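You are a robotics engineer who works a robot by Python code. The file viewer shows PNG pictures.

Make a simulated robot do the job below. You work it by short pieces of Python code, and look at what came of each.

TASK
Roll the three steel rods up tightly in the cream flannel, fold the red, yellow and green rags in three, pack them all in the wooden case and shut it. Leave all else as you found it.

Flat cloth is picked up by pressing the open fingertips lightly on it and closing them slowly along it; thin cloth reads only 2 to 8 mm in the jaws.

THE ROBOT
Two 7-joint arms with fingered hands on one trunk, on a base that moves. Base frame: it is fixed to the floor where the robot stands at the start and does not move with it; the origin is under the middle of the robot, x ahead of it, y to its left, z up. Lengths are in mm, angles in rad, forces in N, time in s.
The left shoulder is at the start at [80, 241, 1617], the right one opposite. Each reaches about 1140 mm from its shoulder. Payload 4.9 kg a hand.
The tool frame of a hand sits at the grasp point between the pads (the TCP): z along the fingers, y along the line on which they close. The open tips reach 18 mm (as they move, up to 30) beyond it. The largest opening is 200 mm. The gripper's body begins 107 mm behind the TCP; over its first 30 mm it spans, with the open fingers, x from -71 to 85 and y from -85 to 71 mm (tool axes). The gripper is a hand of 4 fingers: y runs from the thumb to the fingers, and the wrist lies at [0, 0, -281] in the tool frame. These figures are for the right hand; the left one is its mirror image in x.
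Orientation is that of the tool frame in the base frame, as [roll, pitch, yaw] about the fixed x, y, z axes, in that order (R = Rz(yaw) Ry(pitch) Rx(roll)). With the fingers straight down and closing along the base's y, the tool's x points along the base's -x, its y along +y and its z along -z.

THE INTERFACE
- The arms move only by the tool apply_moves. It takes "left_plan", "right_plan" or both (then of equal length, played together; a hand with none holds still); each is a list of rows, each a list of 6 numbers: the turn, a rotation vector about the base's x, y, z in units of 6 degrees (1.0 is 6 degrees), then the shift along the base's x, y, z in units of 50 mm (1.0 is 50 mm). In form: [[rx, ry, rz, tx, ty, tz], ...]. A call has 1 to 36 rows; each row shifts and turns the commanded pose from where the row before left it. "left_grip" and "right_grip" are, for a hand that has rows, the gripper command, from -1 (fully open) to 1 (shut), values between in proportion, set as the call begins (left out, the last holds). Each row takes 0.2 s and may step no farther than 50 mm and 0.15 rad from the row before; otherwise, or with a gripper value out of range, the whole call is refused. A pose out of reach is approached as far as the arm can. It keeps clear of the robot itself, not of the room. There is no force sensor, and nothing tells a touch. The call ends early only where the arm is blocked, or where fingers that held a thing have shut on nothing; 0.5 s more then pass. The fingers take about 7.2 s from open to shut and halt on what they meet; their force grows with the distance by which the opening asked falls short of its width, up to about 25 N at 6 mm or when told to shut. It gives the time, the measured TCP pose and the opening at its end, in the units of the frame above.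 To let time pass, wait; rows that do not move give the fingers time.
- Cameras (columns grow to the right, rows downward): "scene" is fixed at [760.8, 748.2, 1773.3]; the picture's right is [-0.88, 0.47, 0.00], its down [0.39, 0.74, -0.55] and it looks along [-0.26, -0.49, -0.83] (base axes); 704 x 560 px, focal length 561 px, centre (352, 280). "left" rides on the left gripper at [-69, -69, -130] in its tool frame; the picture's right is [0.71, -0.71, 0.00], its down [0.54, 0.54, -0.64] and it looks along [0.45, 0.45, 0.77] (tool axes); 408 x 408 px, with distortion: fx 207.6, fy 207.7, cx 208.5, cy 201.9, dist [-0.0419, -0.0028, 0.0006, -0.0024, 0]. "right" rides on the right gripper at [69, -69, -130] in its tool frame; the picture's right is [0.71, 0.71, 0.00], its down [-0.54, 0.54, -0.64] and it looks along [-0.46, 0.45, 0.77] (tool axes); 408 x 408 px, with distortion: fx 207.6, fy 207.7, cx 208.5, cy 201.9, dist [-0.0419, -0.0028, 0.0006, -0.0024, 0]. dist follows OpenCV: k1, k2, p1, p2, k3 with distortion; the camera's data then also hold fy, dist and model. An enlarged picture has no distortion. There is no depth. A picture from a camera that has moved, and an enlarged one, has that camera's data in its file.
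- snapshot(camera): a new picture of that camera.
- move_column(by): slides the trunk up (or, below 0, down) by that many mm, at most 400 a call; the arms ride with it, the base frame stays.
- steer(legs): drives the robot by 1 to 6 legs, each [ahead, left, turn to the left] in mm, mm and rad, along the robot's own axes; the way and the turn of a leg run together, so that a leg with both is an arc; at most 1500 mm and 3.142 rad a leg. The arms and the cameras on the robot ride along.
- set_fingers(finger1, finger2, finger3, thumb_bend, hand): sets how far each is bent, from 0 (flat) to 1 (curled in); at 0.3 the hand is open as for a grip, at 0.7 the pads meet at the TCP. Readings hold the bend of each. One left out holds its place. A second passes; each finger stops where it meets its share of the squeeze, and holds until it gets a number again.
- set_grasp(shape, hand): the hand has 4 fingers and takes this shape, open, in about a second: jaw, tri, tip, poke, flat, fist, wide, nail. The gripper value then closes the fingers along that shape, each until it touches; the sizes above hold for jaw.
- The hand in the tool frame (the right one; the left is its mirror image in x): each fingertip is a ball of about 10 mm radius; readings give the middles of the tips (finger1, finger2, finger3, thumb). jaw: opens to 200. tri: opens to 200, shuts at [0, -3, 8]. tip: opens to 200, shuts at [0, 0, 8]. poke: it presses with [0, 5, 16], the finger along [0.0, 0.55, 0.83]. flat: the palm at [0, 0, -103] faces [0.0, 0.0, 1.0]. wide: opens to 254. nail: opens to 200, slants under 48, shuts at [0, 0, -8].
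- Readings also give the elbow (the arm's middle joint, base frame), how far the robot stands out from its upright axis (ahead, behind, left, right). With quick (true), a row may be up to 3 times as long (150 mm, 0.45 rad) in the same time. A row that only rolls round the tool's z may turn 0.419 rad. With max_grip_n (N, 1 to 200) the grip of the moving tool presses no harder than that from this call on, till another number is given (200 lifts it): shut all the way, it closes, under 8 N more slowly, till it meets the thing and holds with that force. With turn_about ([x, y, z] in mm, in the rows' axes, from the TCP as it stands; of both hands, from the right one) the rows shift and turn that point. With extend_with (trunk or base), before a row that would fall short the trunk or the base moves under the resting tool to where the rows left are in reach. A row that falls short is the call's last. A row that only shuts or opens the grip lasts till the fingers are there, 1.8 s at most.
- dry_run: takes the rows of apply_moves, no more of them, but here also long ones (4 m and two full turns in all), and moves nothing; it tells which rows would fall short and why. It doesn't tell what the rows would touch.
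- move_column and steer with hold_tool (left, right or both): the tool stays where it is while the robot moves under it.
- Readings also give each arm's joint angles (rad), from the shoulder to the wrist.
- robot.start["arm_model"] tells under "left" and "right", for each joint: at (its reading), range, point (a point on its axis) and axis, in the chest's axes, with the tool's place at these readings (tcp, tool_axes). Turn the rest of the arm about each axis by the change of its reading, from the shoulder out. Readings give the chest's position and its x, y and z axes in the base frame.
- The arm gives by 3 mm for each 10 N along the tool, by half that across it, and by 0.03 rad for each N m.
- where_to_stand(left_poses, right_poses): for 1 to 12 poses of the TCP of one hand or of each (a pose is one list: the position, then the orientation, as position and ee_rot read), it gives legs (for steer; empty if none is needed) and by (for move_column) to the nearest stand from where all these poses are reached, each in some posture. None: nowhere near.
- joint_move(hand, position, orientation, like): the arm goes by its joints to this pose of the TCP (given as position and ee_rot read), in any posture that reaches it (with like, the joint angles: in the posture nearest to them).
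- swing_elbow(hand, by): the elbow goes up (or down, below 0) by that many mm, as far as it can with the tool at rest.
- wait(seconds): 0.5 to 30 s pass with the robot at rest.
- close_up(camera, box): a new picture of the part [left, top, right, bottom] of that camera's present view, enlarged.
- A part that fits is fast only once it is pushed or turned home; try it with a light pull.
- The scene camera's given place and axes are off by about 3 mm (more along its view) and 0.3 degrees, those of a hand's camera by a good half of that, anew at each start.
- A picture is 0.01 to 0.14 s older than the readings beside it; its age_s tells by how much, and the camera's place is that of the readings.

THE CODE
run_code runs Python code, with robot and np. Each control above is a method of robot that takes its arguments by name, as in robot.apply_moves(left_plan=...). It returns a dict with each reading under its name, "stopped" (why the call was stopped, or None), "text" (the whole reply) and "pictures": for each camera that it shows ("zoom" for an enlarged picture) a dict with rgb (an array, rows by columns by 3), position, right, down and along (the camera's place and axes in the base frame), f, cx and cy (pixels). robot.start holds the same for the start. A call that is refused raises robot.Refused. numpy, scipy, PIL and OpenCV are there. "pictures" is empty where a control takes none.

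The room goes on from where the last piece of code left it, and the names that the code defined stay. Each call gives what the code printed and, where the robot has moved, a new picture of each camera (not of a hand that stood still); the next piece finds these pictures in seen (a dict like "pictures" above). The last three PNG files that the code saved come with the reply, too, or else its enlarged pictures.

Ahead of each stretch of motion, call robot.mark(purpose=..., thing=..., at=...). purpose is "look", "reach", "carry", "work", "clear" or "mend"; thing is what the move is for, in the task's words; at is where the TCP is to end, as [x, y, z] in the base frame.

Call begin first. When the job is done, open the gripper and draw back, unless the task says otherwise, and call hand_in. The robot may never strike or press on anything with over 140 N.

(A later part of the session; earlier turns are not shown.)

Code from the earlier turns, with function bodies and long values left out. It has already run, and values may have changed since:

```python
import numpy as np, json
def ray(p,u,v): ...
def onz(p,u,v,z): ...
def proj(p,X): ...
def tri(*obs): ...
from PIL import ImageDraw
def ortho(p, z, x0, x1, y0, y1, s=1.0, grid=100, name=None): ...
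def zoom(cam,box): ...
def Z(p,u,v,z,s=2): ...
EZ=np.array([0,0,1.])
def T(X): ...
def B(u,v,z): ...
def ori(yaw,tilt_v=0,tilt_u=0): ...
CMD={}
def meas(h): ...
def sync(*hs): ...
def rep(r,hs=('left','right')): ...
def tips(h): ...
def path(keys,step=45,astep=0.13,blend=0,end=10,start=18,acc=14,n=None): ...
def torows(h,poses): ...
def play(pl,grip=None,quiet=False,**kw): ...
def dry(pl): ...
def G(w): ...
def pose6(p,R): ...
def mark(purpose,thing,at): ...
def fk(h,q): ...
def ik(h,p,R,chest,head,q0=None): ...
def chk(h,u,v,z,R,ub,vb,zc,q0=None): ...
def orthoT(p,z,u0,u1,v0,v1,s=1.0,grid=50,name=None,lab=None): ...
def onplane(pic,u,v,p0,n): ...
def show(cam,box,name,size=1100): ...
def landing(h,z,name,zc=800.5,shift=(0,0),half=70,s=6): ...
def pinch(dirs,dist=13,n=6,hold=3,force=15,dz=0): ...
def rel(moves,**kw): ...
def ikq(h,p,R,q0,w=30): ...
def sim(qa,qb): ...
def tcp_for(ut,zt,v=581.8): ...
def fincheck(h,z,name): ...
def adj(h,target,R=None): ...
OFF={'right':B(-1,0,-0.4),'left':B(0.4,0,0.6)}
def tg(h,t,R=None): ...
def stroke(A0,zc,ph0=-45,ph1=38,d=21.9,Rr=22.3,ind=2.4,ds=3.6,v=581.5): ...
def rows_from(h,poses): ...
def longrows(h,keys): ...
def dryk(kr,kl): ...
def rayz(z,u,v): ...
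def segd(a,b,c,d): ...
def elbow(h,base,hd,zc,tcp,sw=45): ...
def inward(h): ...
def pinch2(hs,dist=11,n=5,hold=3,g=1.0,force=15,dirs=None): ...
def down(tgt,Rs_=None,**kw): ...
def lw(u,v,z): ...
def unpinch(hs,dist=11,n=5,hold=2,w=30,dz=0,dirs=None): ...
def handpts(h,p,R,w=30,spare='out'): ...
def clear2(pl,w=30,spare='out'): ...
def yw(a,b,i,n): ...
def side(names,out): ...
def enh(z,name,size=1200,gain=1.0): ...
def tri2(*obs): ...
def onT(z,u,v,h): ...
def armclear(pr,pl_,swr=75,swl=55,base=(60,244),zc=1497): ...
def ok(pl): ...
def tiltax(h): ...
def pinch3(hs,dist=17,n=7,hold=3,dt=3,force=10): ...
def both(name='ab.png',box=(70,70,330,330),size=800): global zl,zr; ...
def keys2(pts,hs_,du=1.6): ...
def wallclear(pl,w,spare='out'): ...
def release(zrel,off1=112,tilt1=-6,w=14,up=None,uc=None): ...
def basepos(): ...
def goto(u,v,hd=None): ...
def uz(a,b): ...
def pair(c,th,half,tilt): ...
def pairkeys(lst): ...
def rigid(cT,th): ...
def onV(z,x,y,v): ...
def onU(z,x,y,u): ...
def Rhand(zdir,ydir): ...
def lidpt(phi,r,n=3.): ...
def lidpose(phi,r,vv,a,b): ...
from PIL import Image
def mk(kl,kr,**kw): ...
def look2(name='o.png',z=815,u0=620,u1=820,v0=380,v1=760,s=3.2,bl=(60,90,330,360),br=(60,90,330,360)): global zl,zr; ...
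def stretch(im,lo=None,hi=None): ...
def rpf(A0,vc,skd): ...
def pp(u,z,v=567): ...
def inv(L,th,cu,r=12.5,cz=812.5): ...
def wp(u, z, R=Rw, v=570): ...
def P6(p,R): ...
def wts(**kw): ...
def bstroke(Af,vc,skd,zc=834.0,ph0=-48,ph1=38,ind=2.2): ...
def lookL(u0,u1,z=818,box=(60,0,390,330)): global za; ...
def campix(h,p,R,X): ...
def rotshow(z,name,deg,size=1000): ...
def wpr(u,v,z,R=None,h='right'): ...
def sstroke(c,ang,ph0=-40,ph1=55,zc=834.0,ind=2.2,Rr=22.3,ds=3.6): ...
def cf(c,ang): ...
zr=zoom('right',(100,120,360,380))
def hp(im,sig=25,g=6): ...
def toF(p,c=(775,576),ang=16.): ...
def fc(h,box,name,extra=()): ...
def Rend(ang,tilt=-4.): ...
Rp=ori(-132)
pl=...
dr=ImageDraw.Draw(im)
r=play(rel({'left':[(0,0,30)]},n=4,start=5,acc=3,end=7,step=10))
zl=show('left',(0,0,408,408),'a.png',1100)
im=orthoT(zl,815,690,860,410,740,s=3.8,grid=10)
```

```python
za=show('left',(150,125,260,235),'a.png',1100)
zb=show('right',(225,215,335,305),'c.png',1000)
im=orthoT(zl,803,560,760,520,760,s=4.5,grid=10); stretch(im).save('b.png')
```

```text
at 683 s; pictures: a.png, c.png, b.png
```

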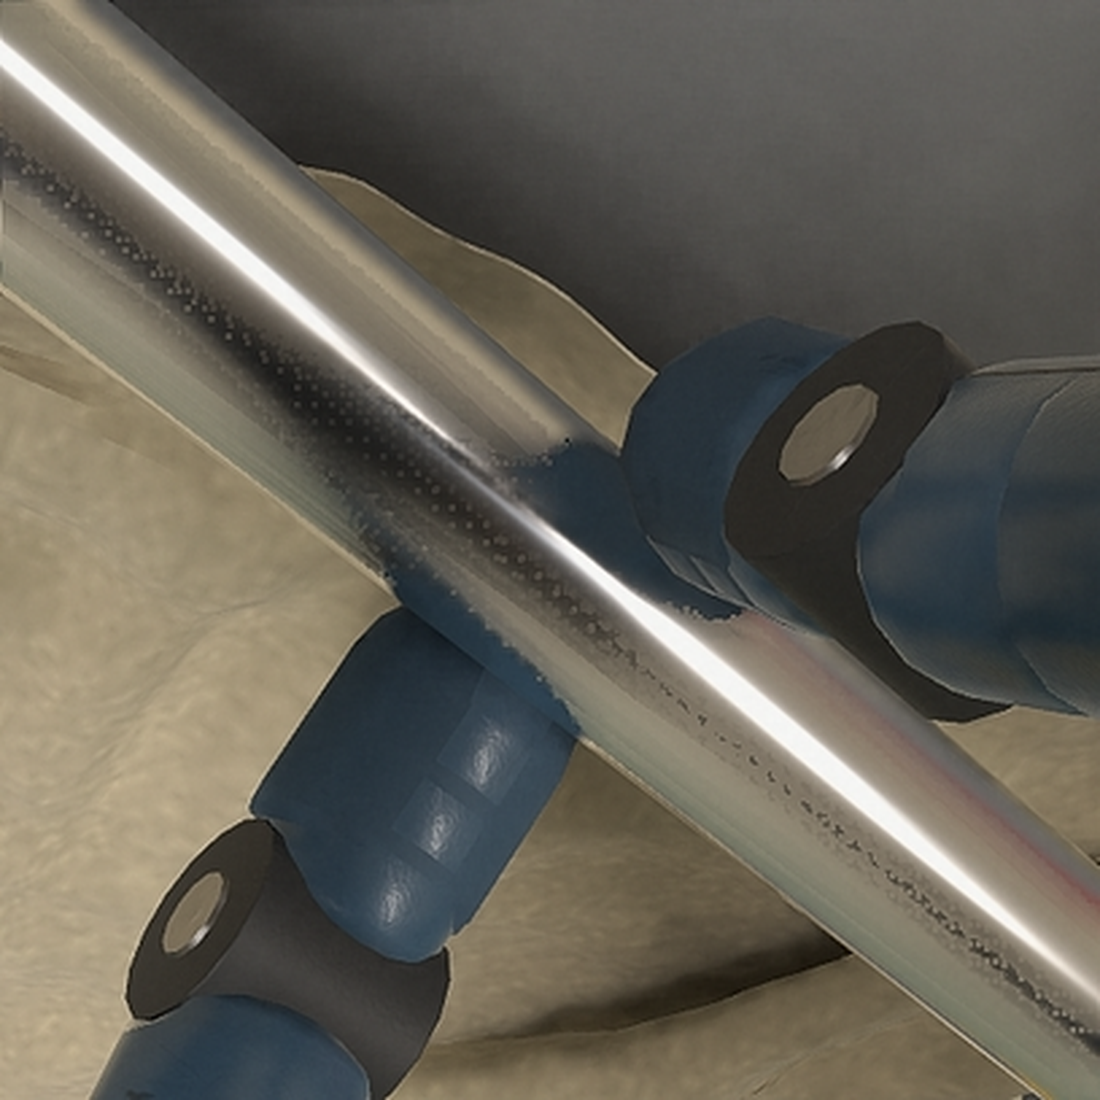

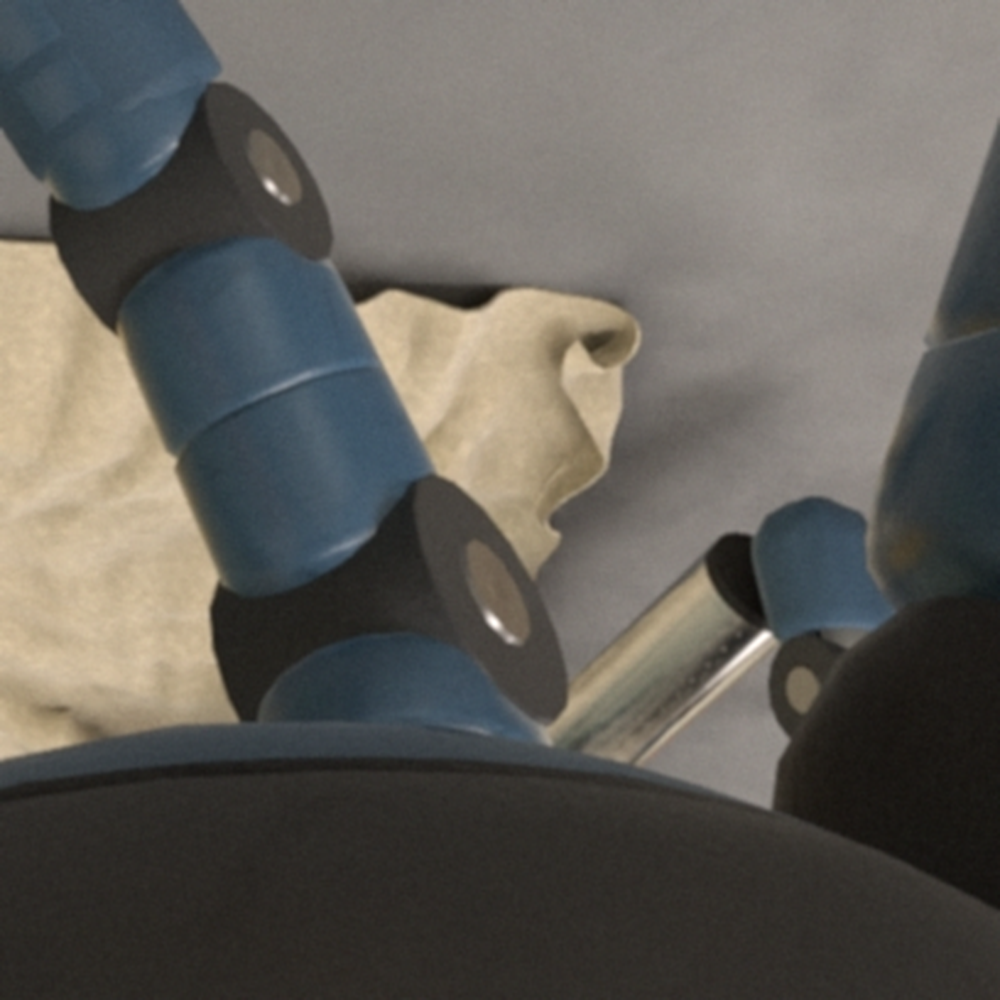

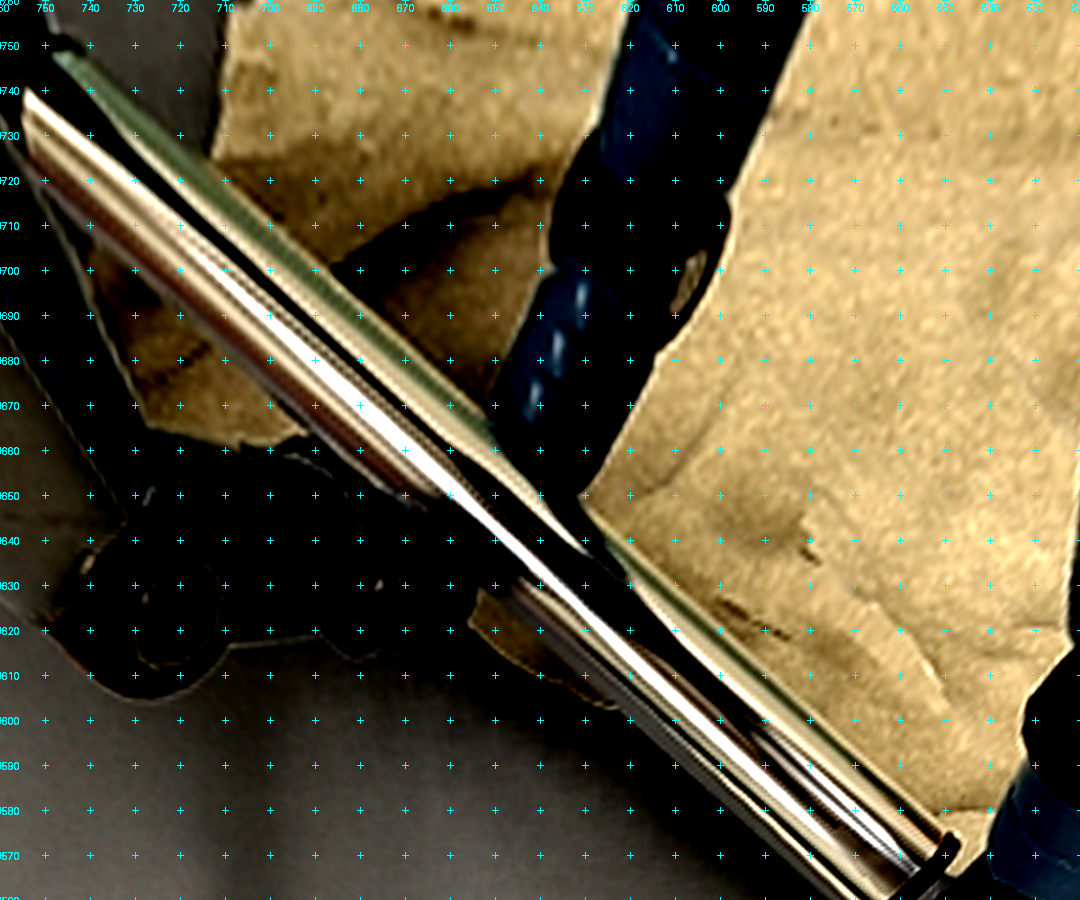

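```python
Rp=ori(-102.5)
mark('mend','steel rod: set it beside the other two',B(724,589,820))
pl=path({'left':[tg('left',(665,625,856),ori(-120)),tg('left',(720,590,852),Rp)]},blend=10,step=18,start=8,end=6,acc=5)
r=play(pl); print(r['left_fingertips'])
zl=show('left',(0,0,408,408),'a.png',1100)
im=orthoT(zl,812,660,860,410,740,s=3.8,grid=10); stretch(im).save('b.png')
zb=show('right',(165,205,275,305),'c.png',1000)
```

```text
left t=685.2 T [719.4 589.1 851.8] err [ 0.6 -0.5 -1.6] rot err 0.2 w 14.7 tip bend [0.26, 0.68, 0.26, 0.67] q [0.44, 1.112, -1.873, 1.415, 1.131, -1.229, 0.908]
[[-114.4, -0.6, 6.1], [-0.5, 15.5, 8.0], [115.7, 0.3, 6.4], [-0.8, -18.2, 8.1]]
at 685 s; pictures: scene, left, a.png, b.png, c.png
```

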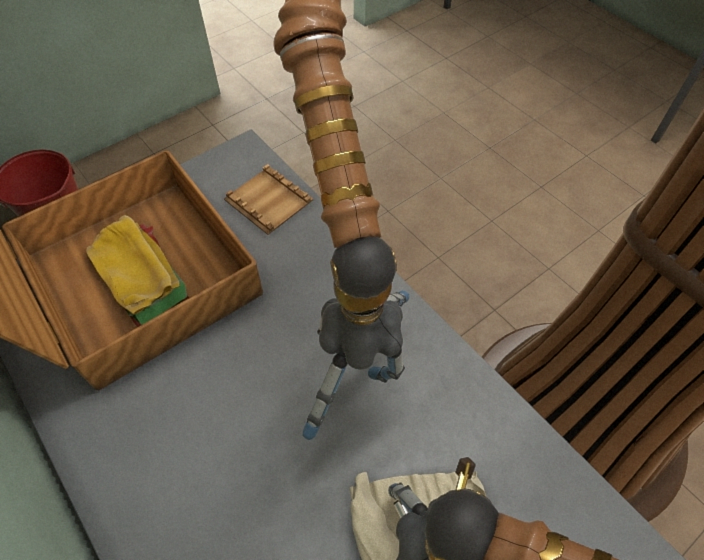

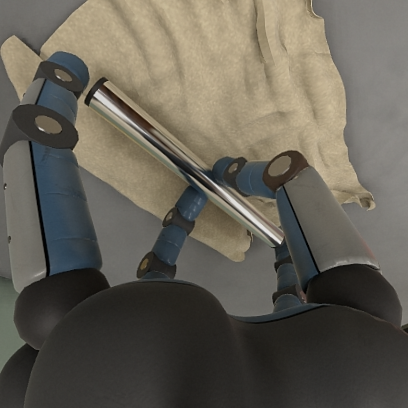

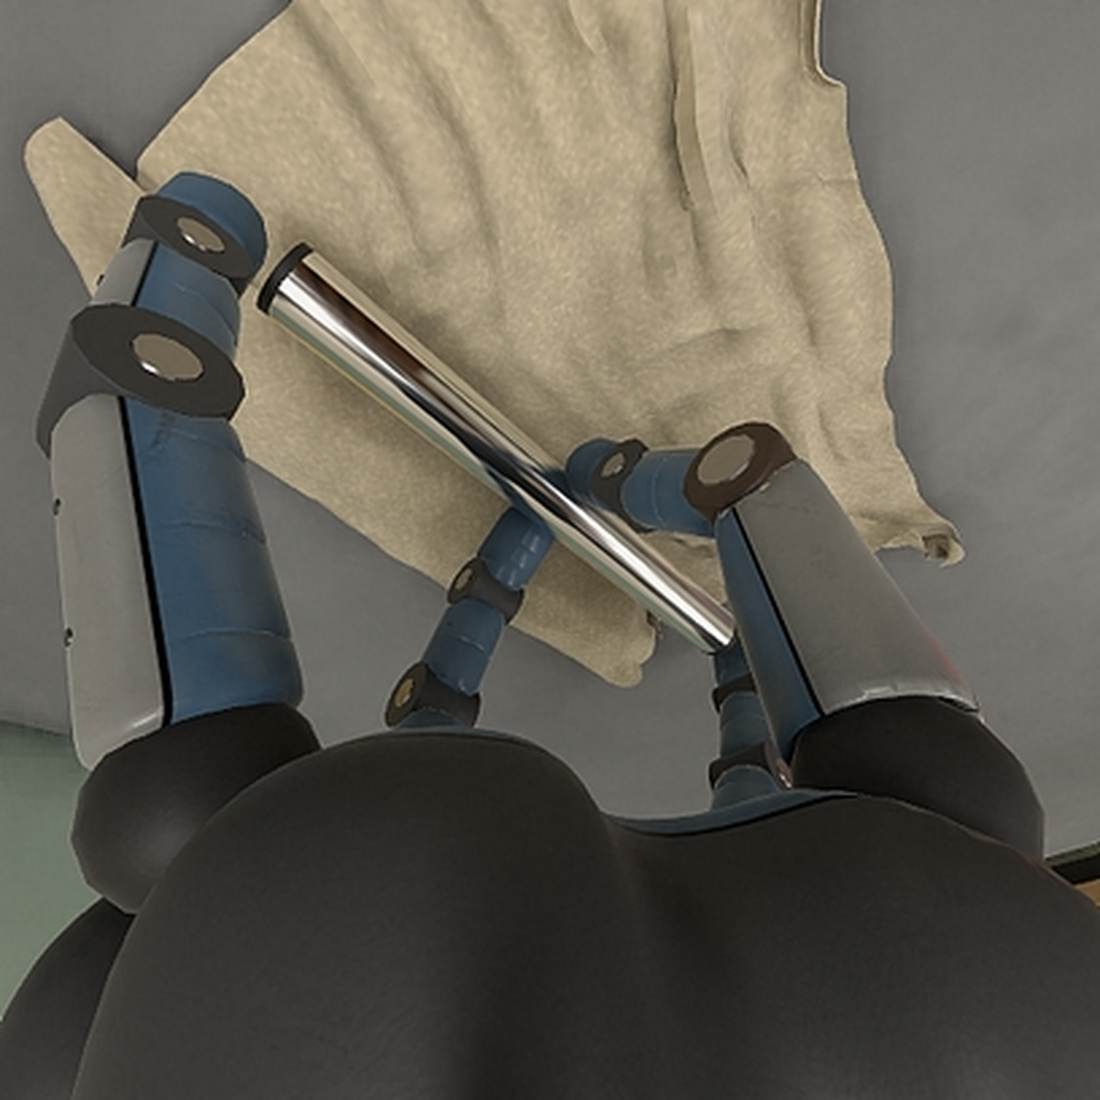

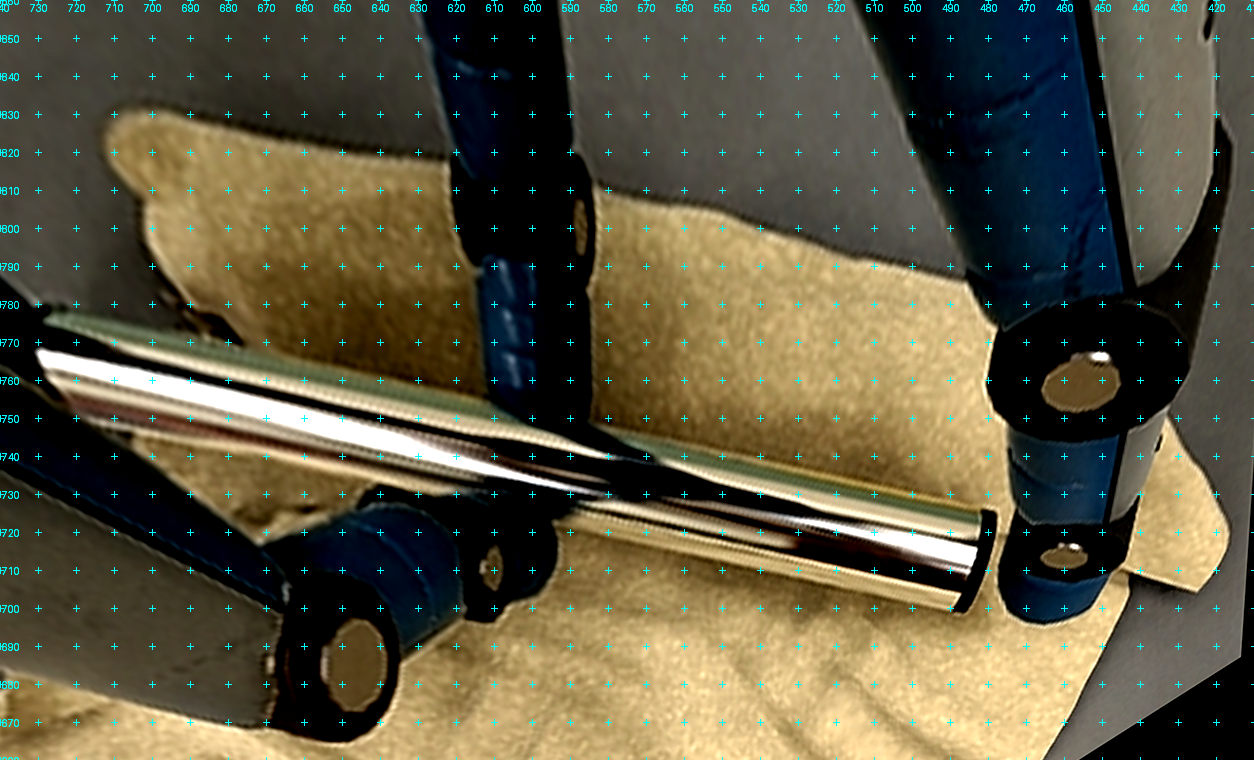

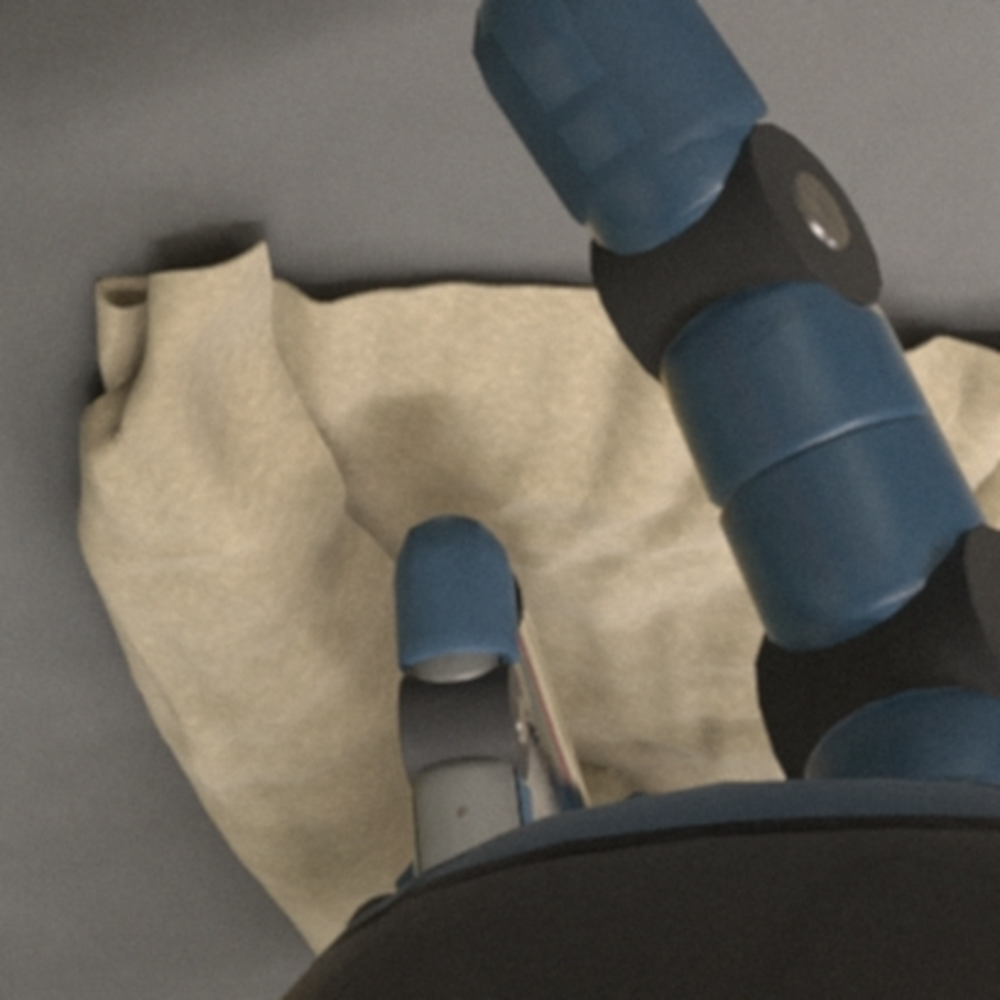

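```python
cM=np.array([768.,580.]); aM=12.
for px in ((130,568),(200,563),(265,552)): 
    p=onT(zb,*px,823.5); print(np.round(p,1),toF(p,cM,aM))
p=onT(zb,80,530,813); print('kink',np.round(p,1),toF(p,cM,aM))
for px in ((345,510),(325,445),(395,560)):
    p=onT(zb,*px,803); print('edge',np.round(p,1),toF(p,cM,aM))
# rod in hand
z1=show('left',(80,60,130,110),'b.png',800)
stretch(Image.open('c.png').crop((50,400,450,800)).resize((900,900))).save('c.png')
```

```text
[767.2 478.  823.5] [ -20.4 -100. ]
[753.3 482.4 823.5] [ -5.9 -98.5]
[739.4 484.6 823.5] [  8.1 -99.3]
kink [778.8 474.8 813. ] [ -32.5 -100.7]
edge [731.6 504.4 803. ] [ 19.9 -81.5]
edge [725.4 482.2 803. ] [  21.3 -104.5]
edge [729.7 525.9 803. ] [ 26.2 -60.9]
at 685 s; pictures: b.png, c.png
```

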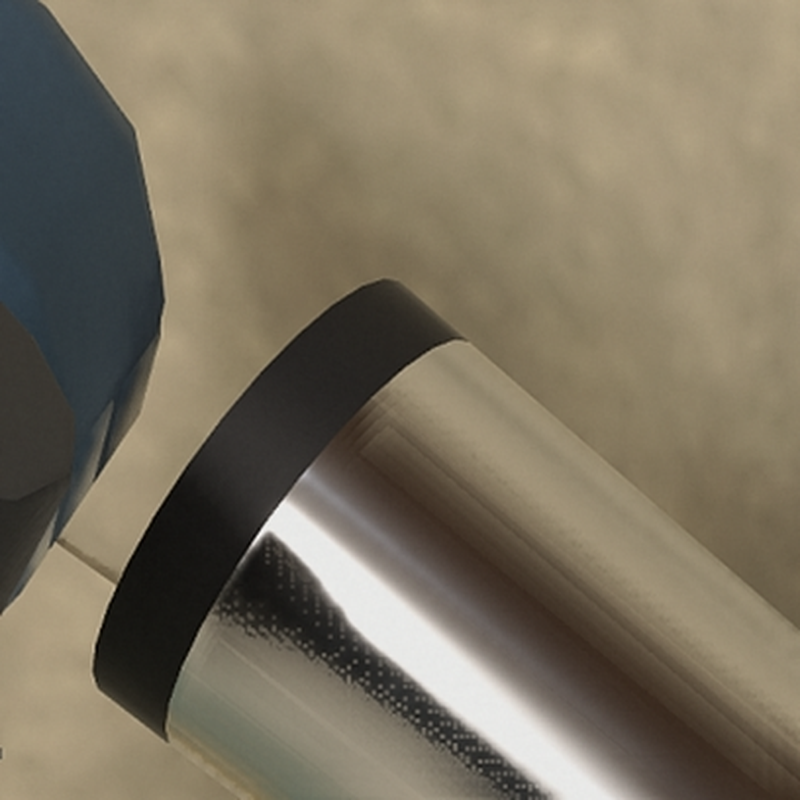

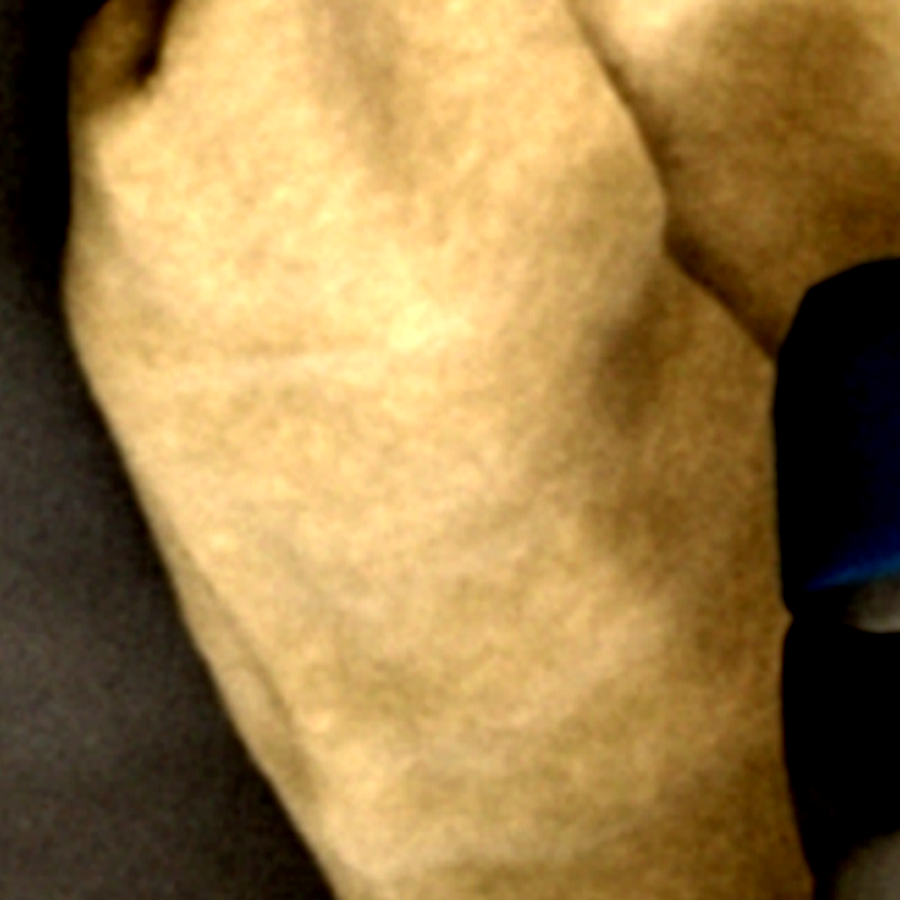

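```python
OFF['left']=meas('left')[0]-CMD['left'][0]
Rp=ori(-102)
r=play(path({'left':[tg('left',(725,589,834),Rp),tg('left',(725,589,820.4),Rp)]},blend=3,step=10,start=6,end=2.5,acc=3),quiet=True)
print(np.round(T(meas('left')[0]),1))
mark('clear','steel rod',B(724,589,860))
p,R=CMD['left']
r=play({'left':[(p,R)]*3+[(p+EZ*z,R) for z in (3,10,22,36)]},grip={'left':G(29)}); print(r['left_fingertips'])
zl=show('left',(0,0,408,408),'a.png',1100)
im=orthoT(zl,812,660,860,410,740,s=3.8,grid=10); stretch(im).save('b.png')
```

```text
[724.9 588.9 820.8]
left t=689.1 T [724.9 588.6 856.8] err [ 0.4 -0.9 -1.2] rot err 0.2 w 29.4 tip bend [0.0, 0.65, 0.0, 0.64] q [0.431, 1.124, -1.869, 1.405, 1.148, -1.227, 0.911]
[[-145.1, 0.3, -12.0], [0.1, 24.0, 8.3], [144.5, 0.1, -13.3], [0.7, -24.5, 7.9]]
at 689 s; pictures: scene, left, a.png, b.png
```

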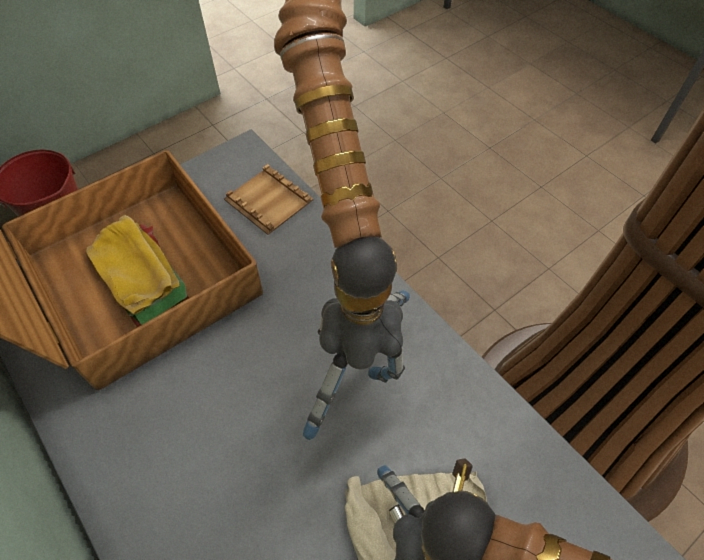

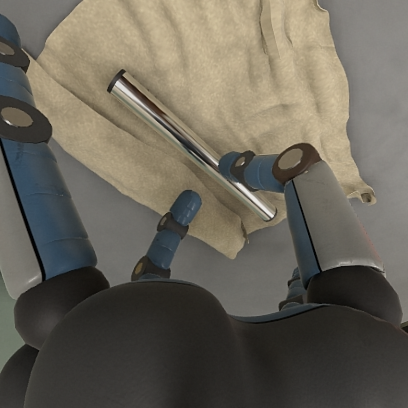

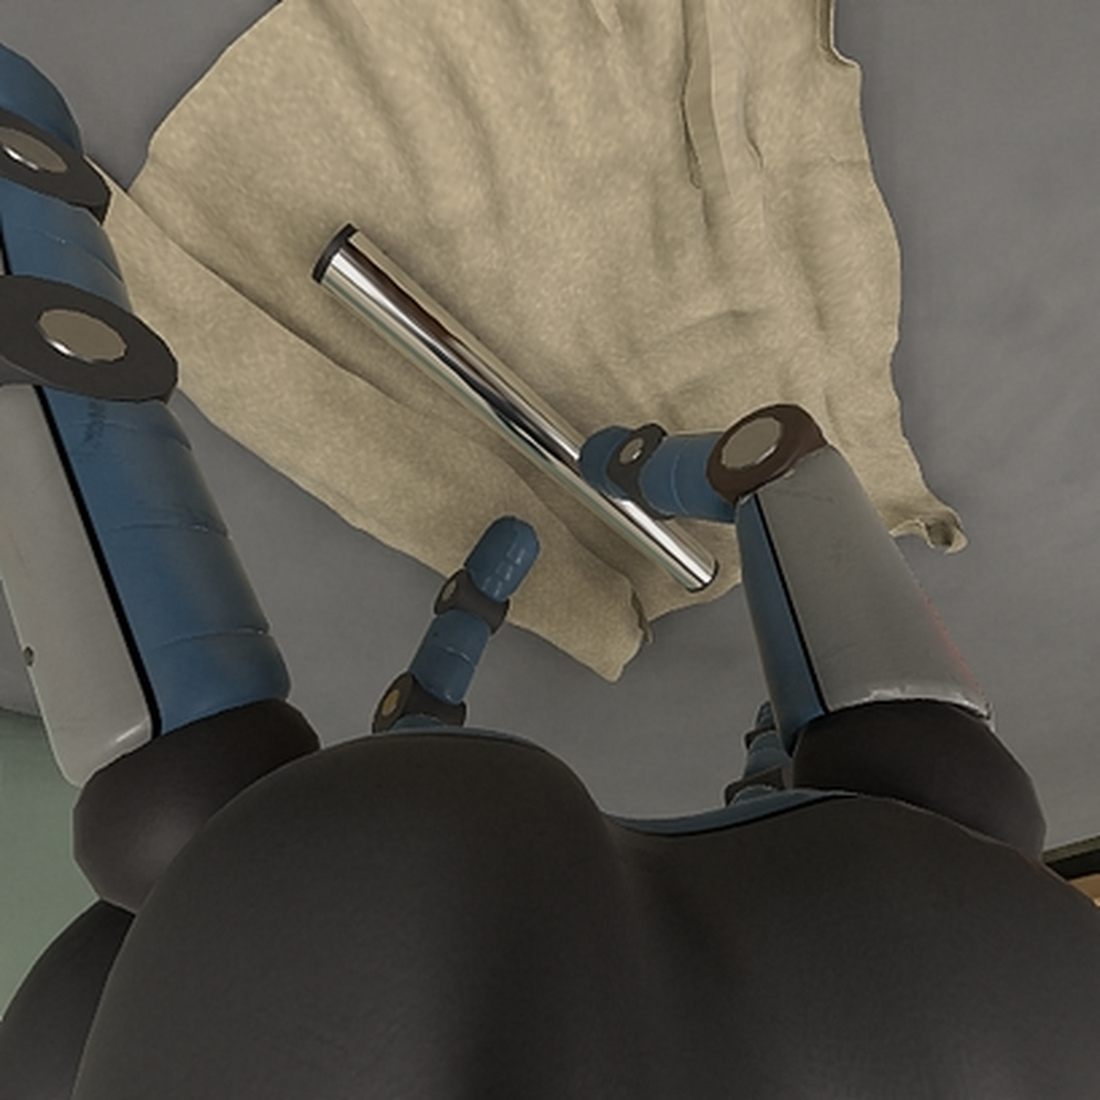

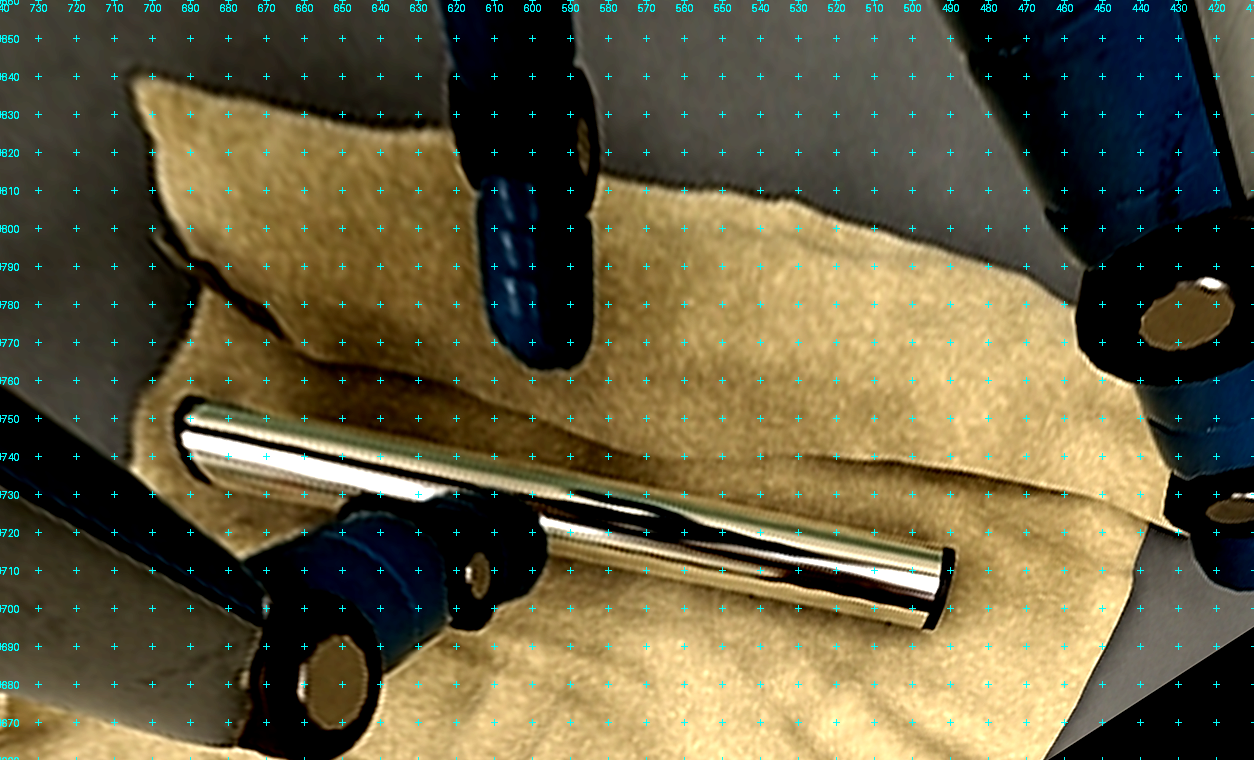

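```python
zl_prev=show('left',(205,195,275,265),'p.png',900)
RL=ori(-180); RR=ori(0)
kl=[tg('left',(730,610,880),ori(-112)),tg('left',(765,680,885),ori(-160)),tg('left',(785,702,866),RL)]
kr=[tg('right',(650,320,908),ori(15)),tg('right',(700,395,885),ori(4)),tg('right',(717,420,860),RR)]
pl=path({'left':kl,'right':kr},blend=14,step=36,start=14,end=6,acc=9)
print(len(pl['left']),ok(pl),clear2(pl,30))
mark('mend','cream flannel: corners of its far flap',pl['left'][-1][0])
r=play(pl,grip={'left':G(30),'right':G(28)},max_grip_n=14)
both('ab.png',box=(110,80,290,260),size=800); zl['k']=zr['k']=800/zl['rgb'].shape[0]
landing('left',zl,'b.png',zc=812,half=60,s=6); landing('right',zr,'c.png',zc=808,half=60,s=6)
im=Image.new('RGB',(1440,720)); im.paste(Image.open('b.png'),(0,0)); im.paste(Image.open('c.png'),(720,0)); im.save('b.png'); Image.open('ab.png').save('ab.png'); Image.open('p.png').save('p.png')
```

```text
14 True [119, 110, 99, 100, 106, 116, 130, 145, 161, 160, 155, 152, 150, 149]
left t=692.9 T [785.  703.2 865.1] err [ 0.6  0.7 -2.5] rot err 0.3 w 30.4 tip bend [0.0, 0.64, 0.0, 0.64] q [0.527, 1.251, -1.981, 1.307, 1.337, -1.1, -0.66]
right t=692.9 T [716.7 420.6 859.2] err [-0.2  2.3 -1.3] rot err 0.3 w 29.4 tip bend [0.0, 0.65, 0.0, 0.64] q [0.522, 1.314, -2.11, 1.504, 1.307, -1.031, -0.454]
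at 693 s; pictures: scene, right, left, b.png, ab.png, p.png
```

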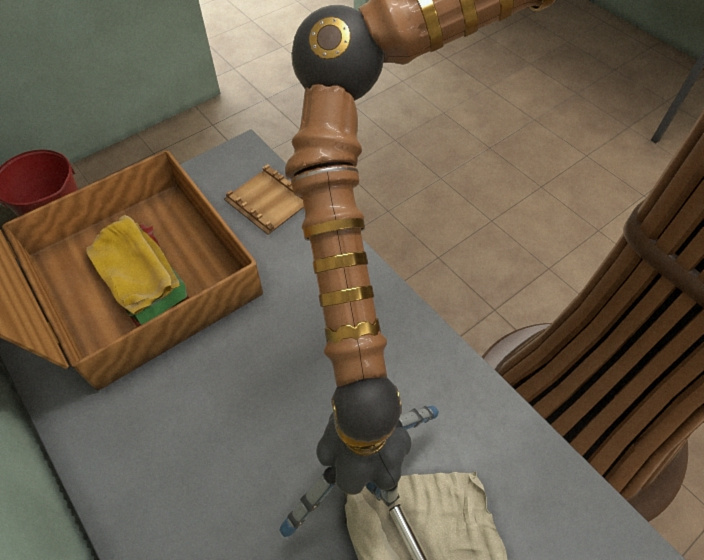

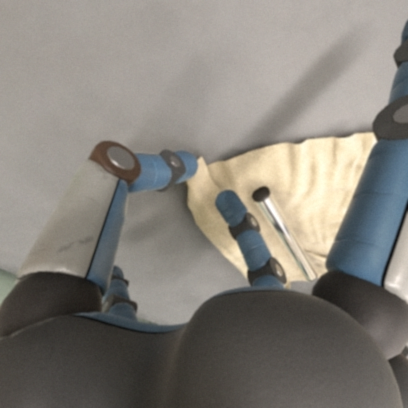

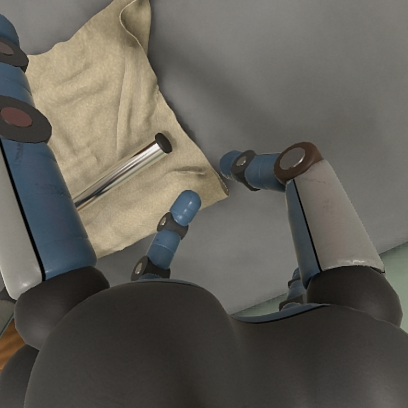

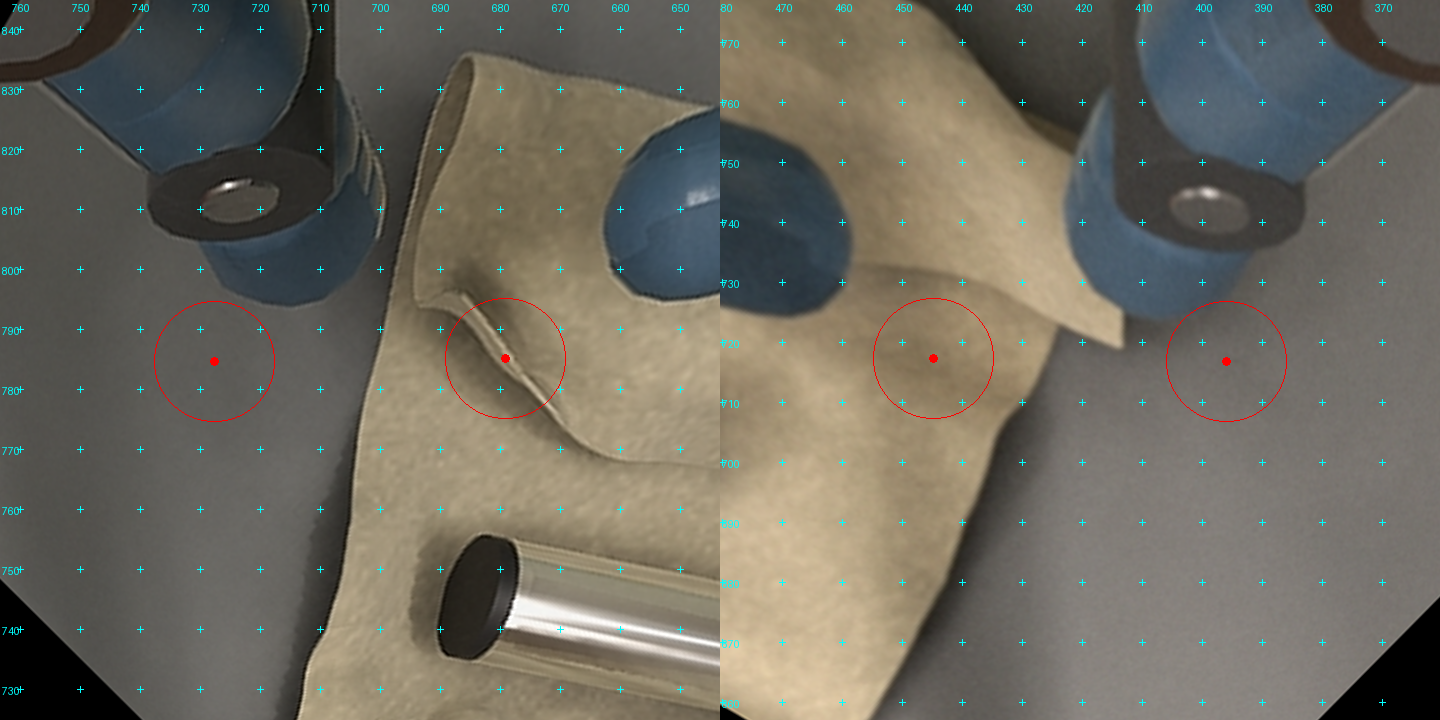

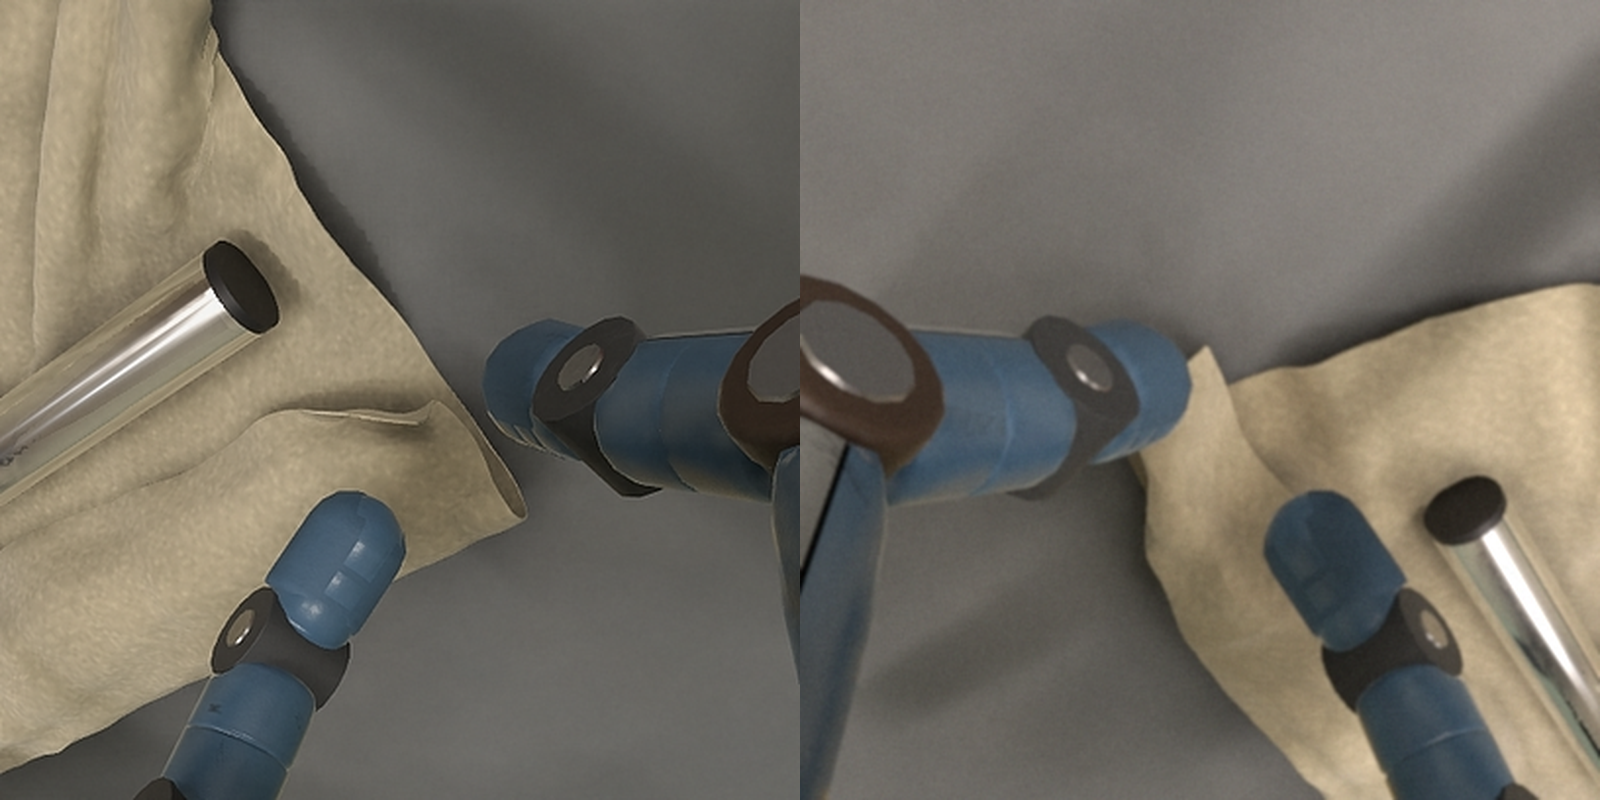

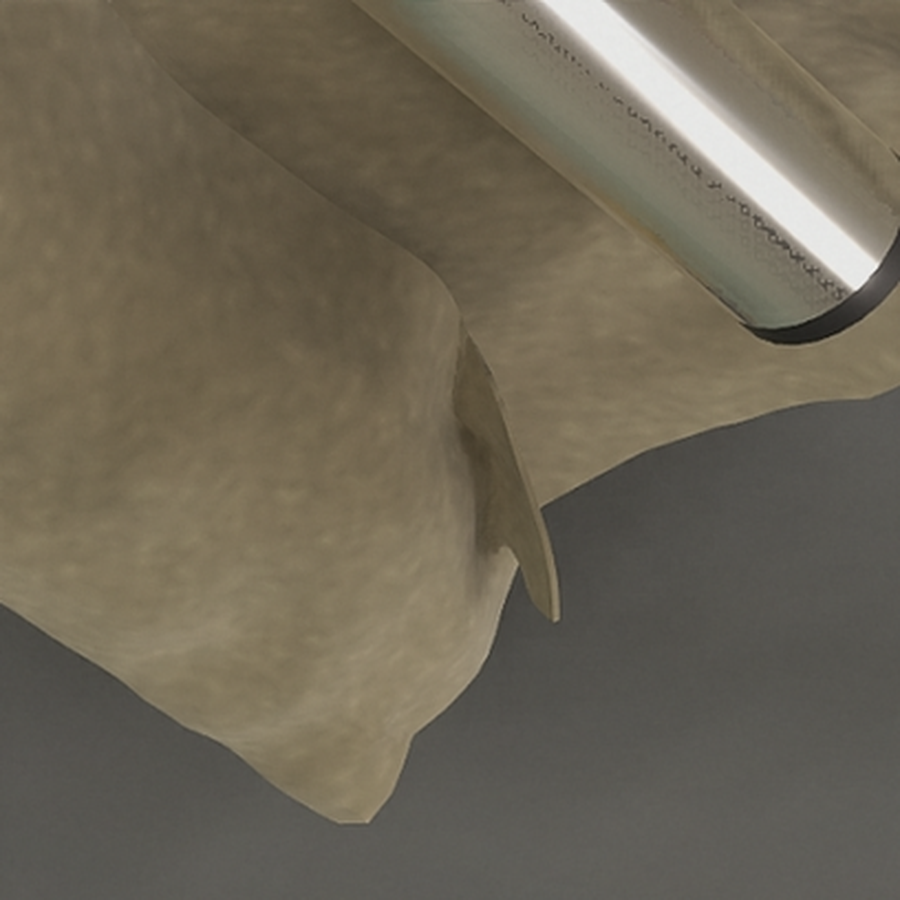

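```python
print('L tip',tri2((zl_prev,556,620),(zl,418,424)))
print('L base at side edge',tri2((zl_prev,518,565),(zl,440,402)))
print('L base at end edge',tri2((zl_prev,450,300),(zl,283,410)))
print('R corner z?',[np.round(onT(zr,405,345,z),1) for z in (803,810,816)])
z2=show('left',(170,140,240,210),'a.png',900)
z3=show('right',(170,135,250,215),'b.png',900)
print('rod3 left end centre',np.round(onT(zl,243,287,812.3),1),'right',np.round(onT(zr,665,510,812.3),1))
```

```text
L tip (array([791.3, 690.8, 820.8]), [0.8, 0.8])
L base at side edge (array([796.6, 692.9, 808.7]), [0.2, 0.2])
L base at end edge (array([771.6, 663.8, 807.3]), [0.6, 0.6])
R corner z? [array([721.2, 414.7, 803. ]), array([718.5, 412.4, 810. ]), array([716.1, 410.3, 816. ])]
rod3 left end centre [745.2 684.4 812.3] right [703.9 488.9 812.3]
at 693 s; pictures: a.png, b.png
```

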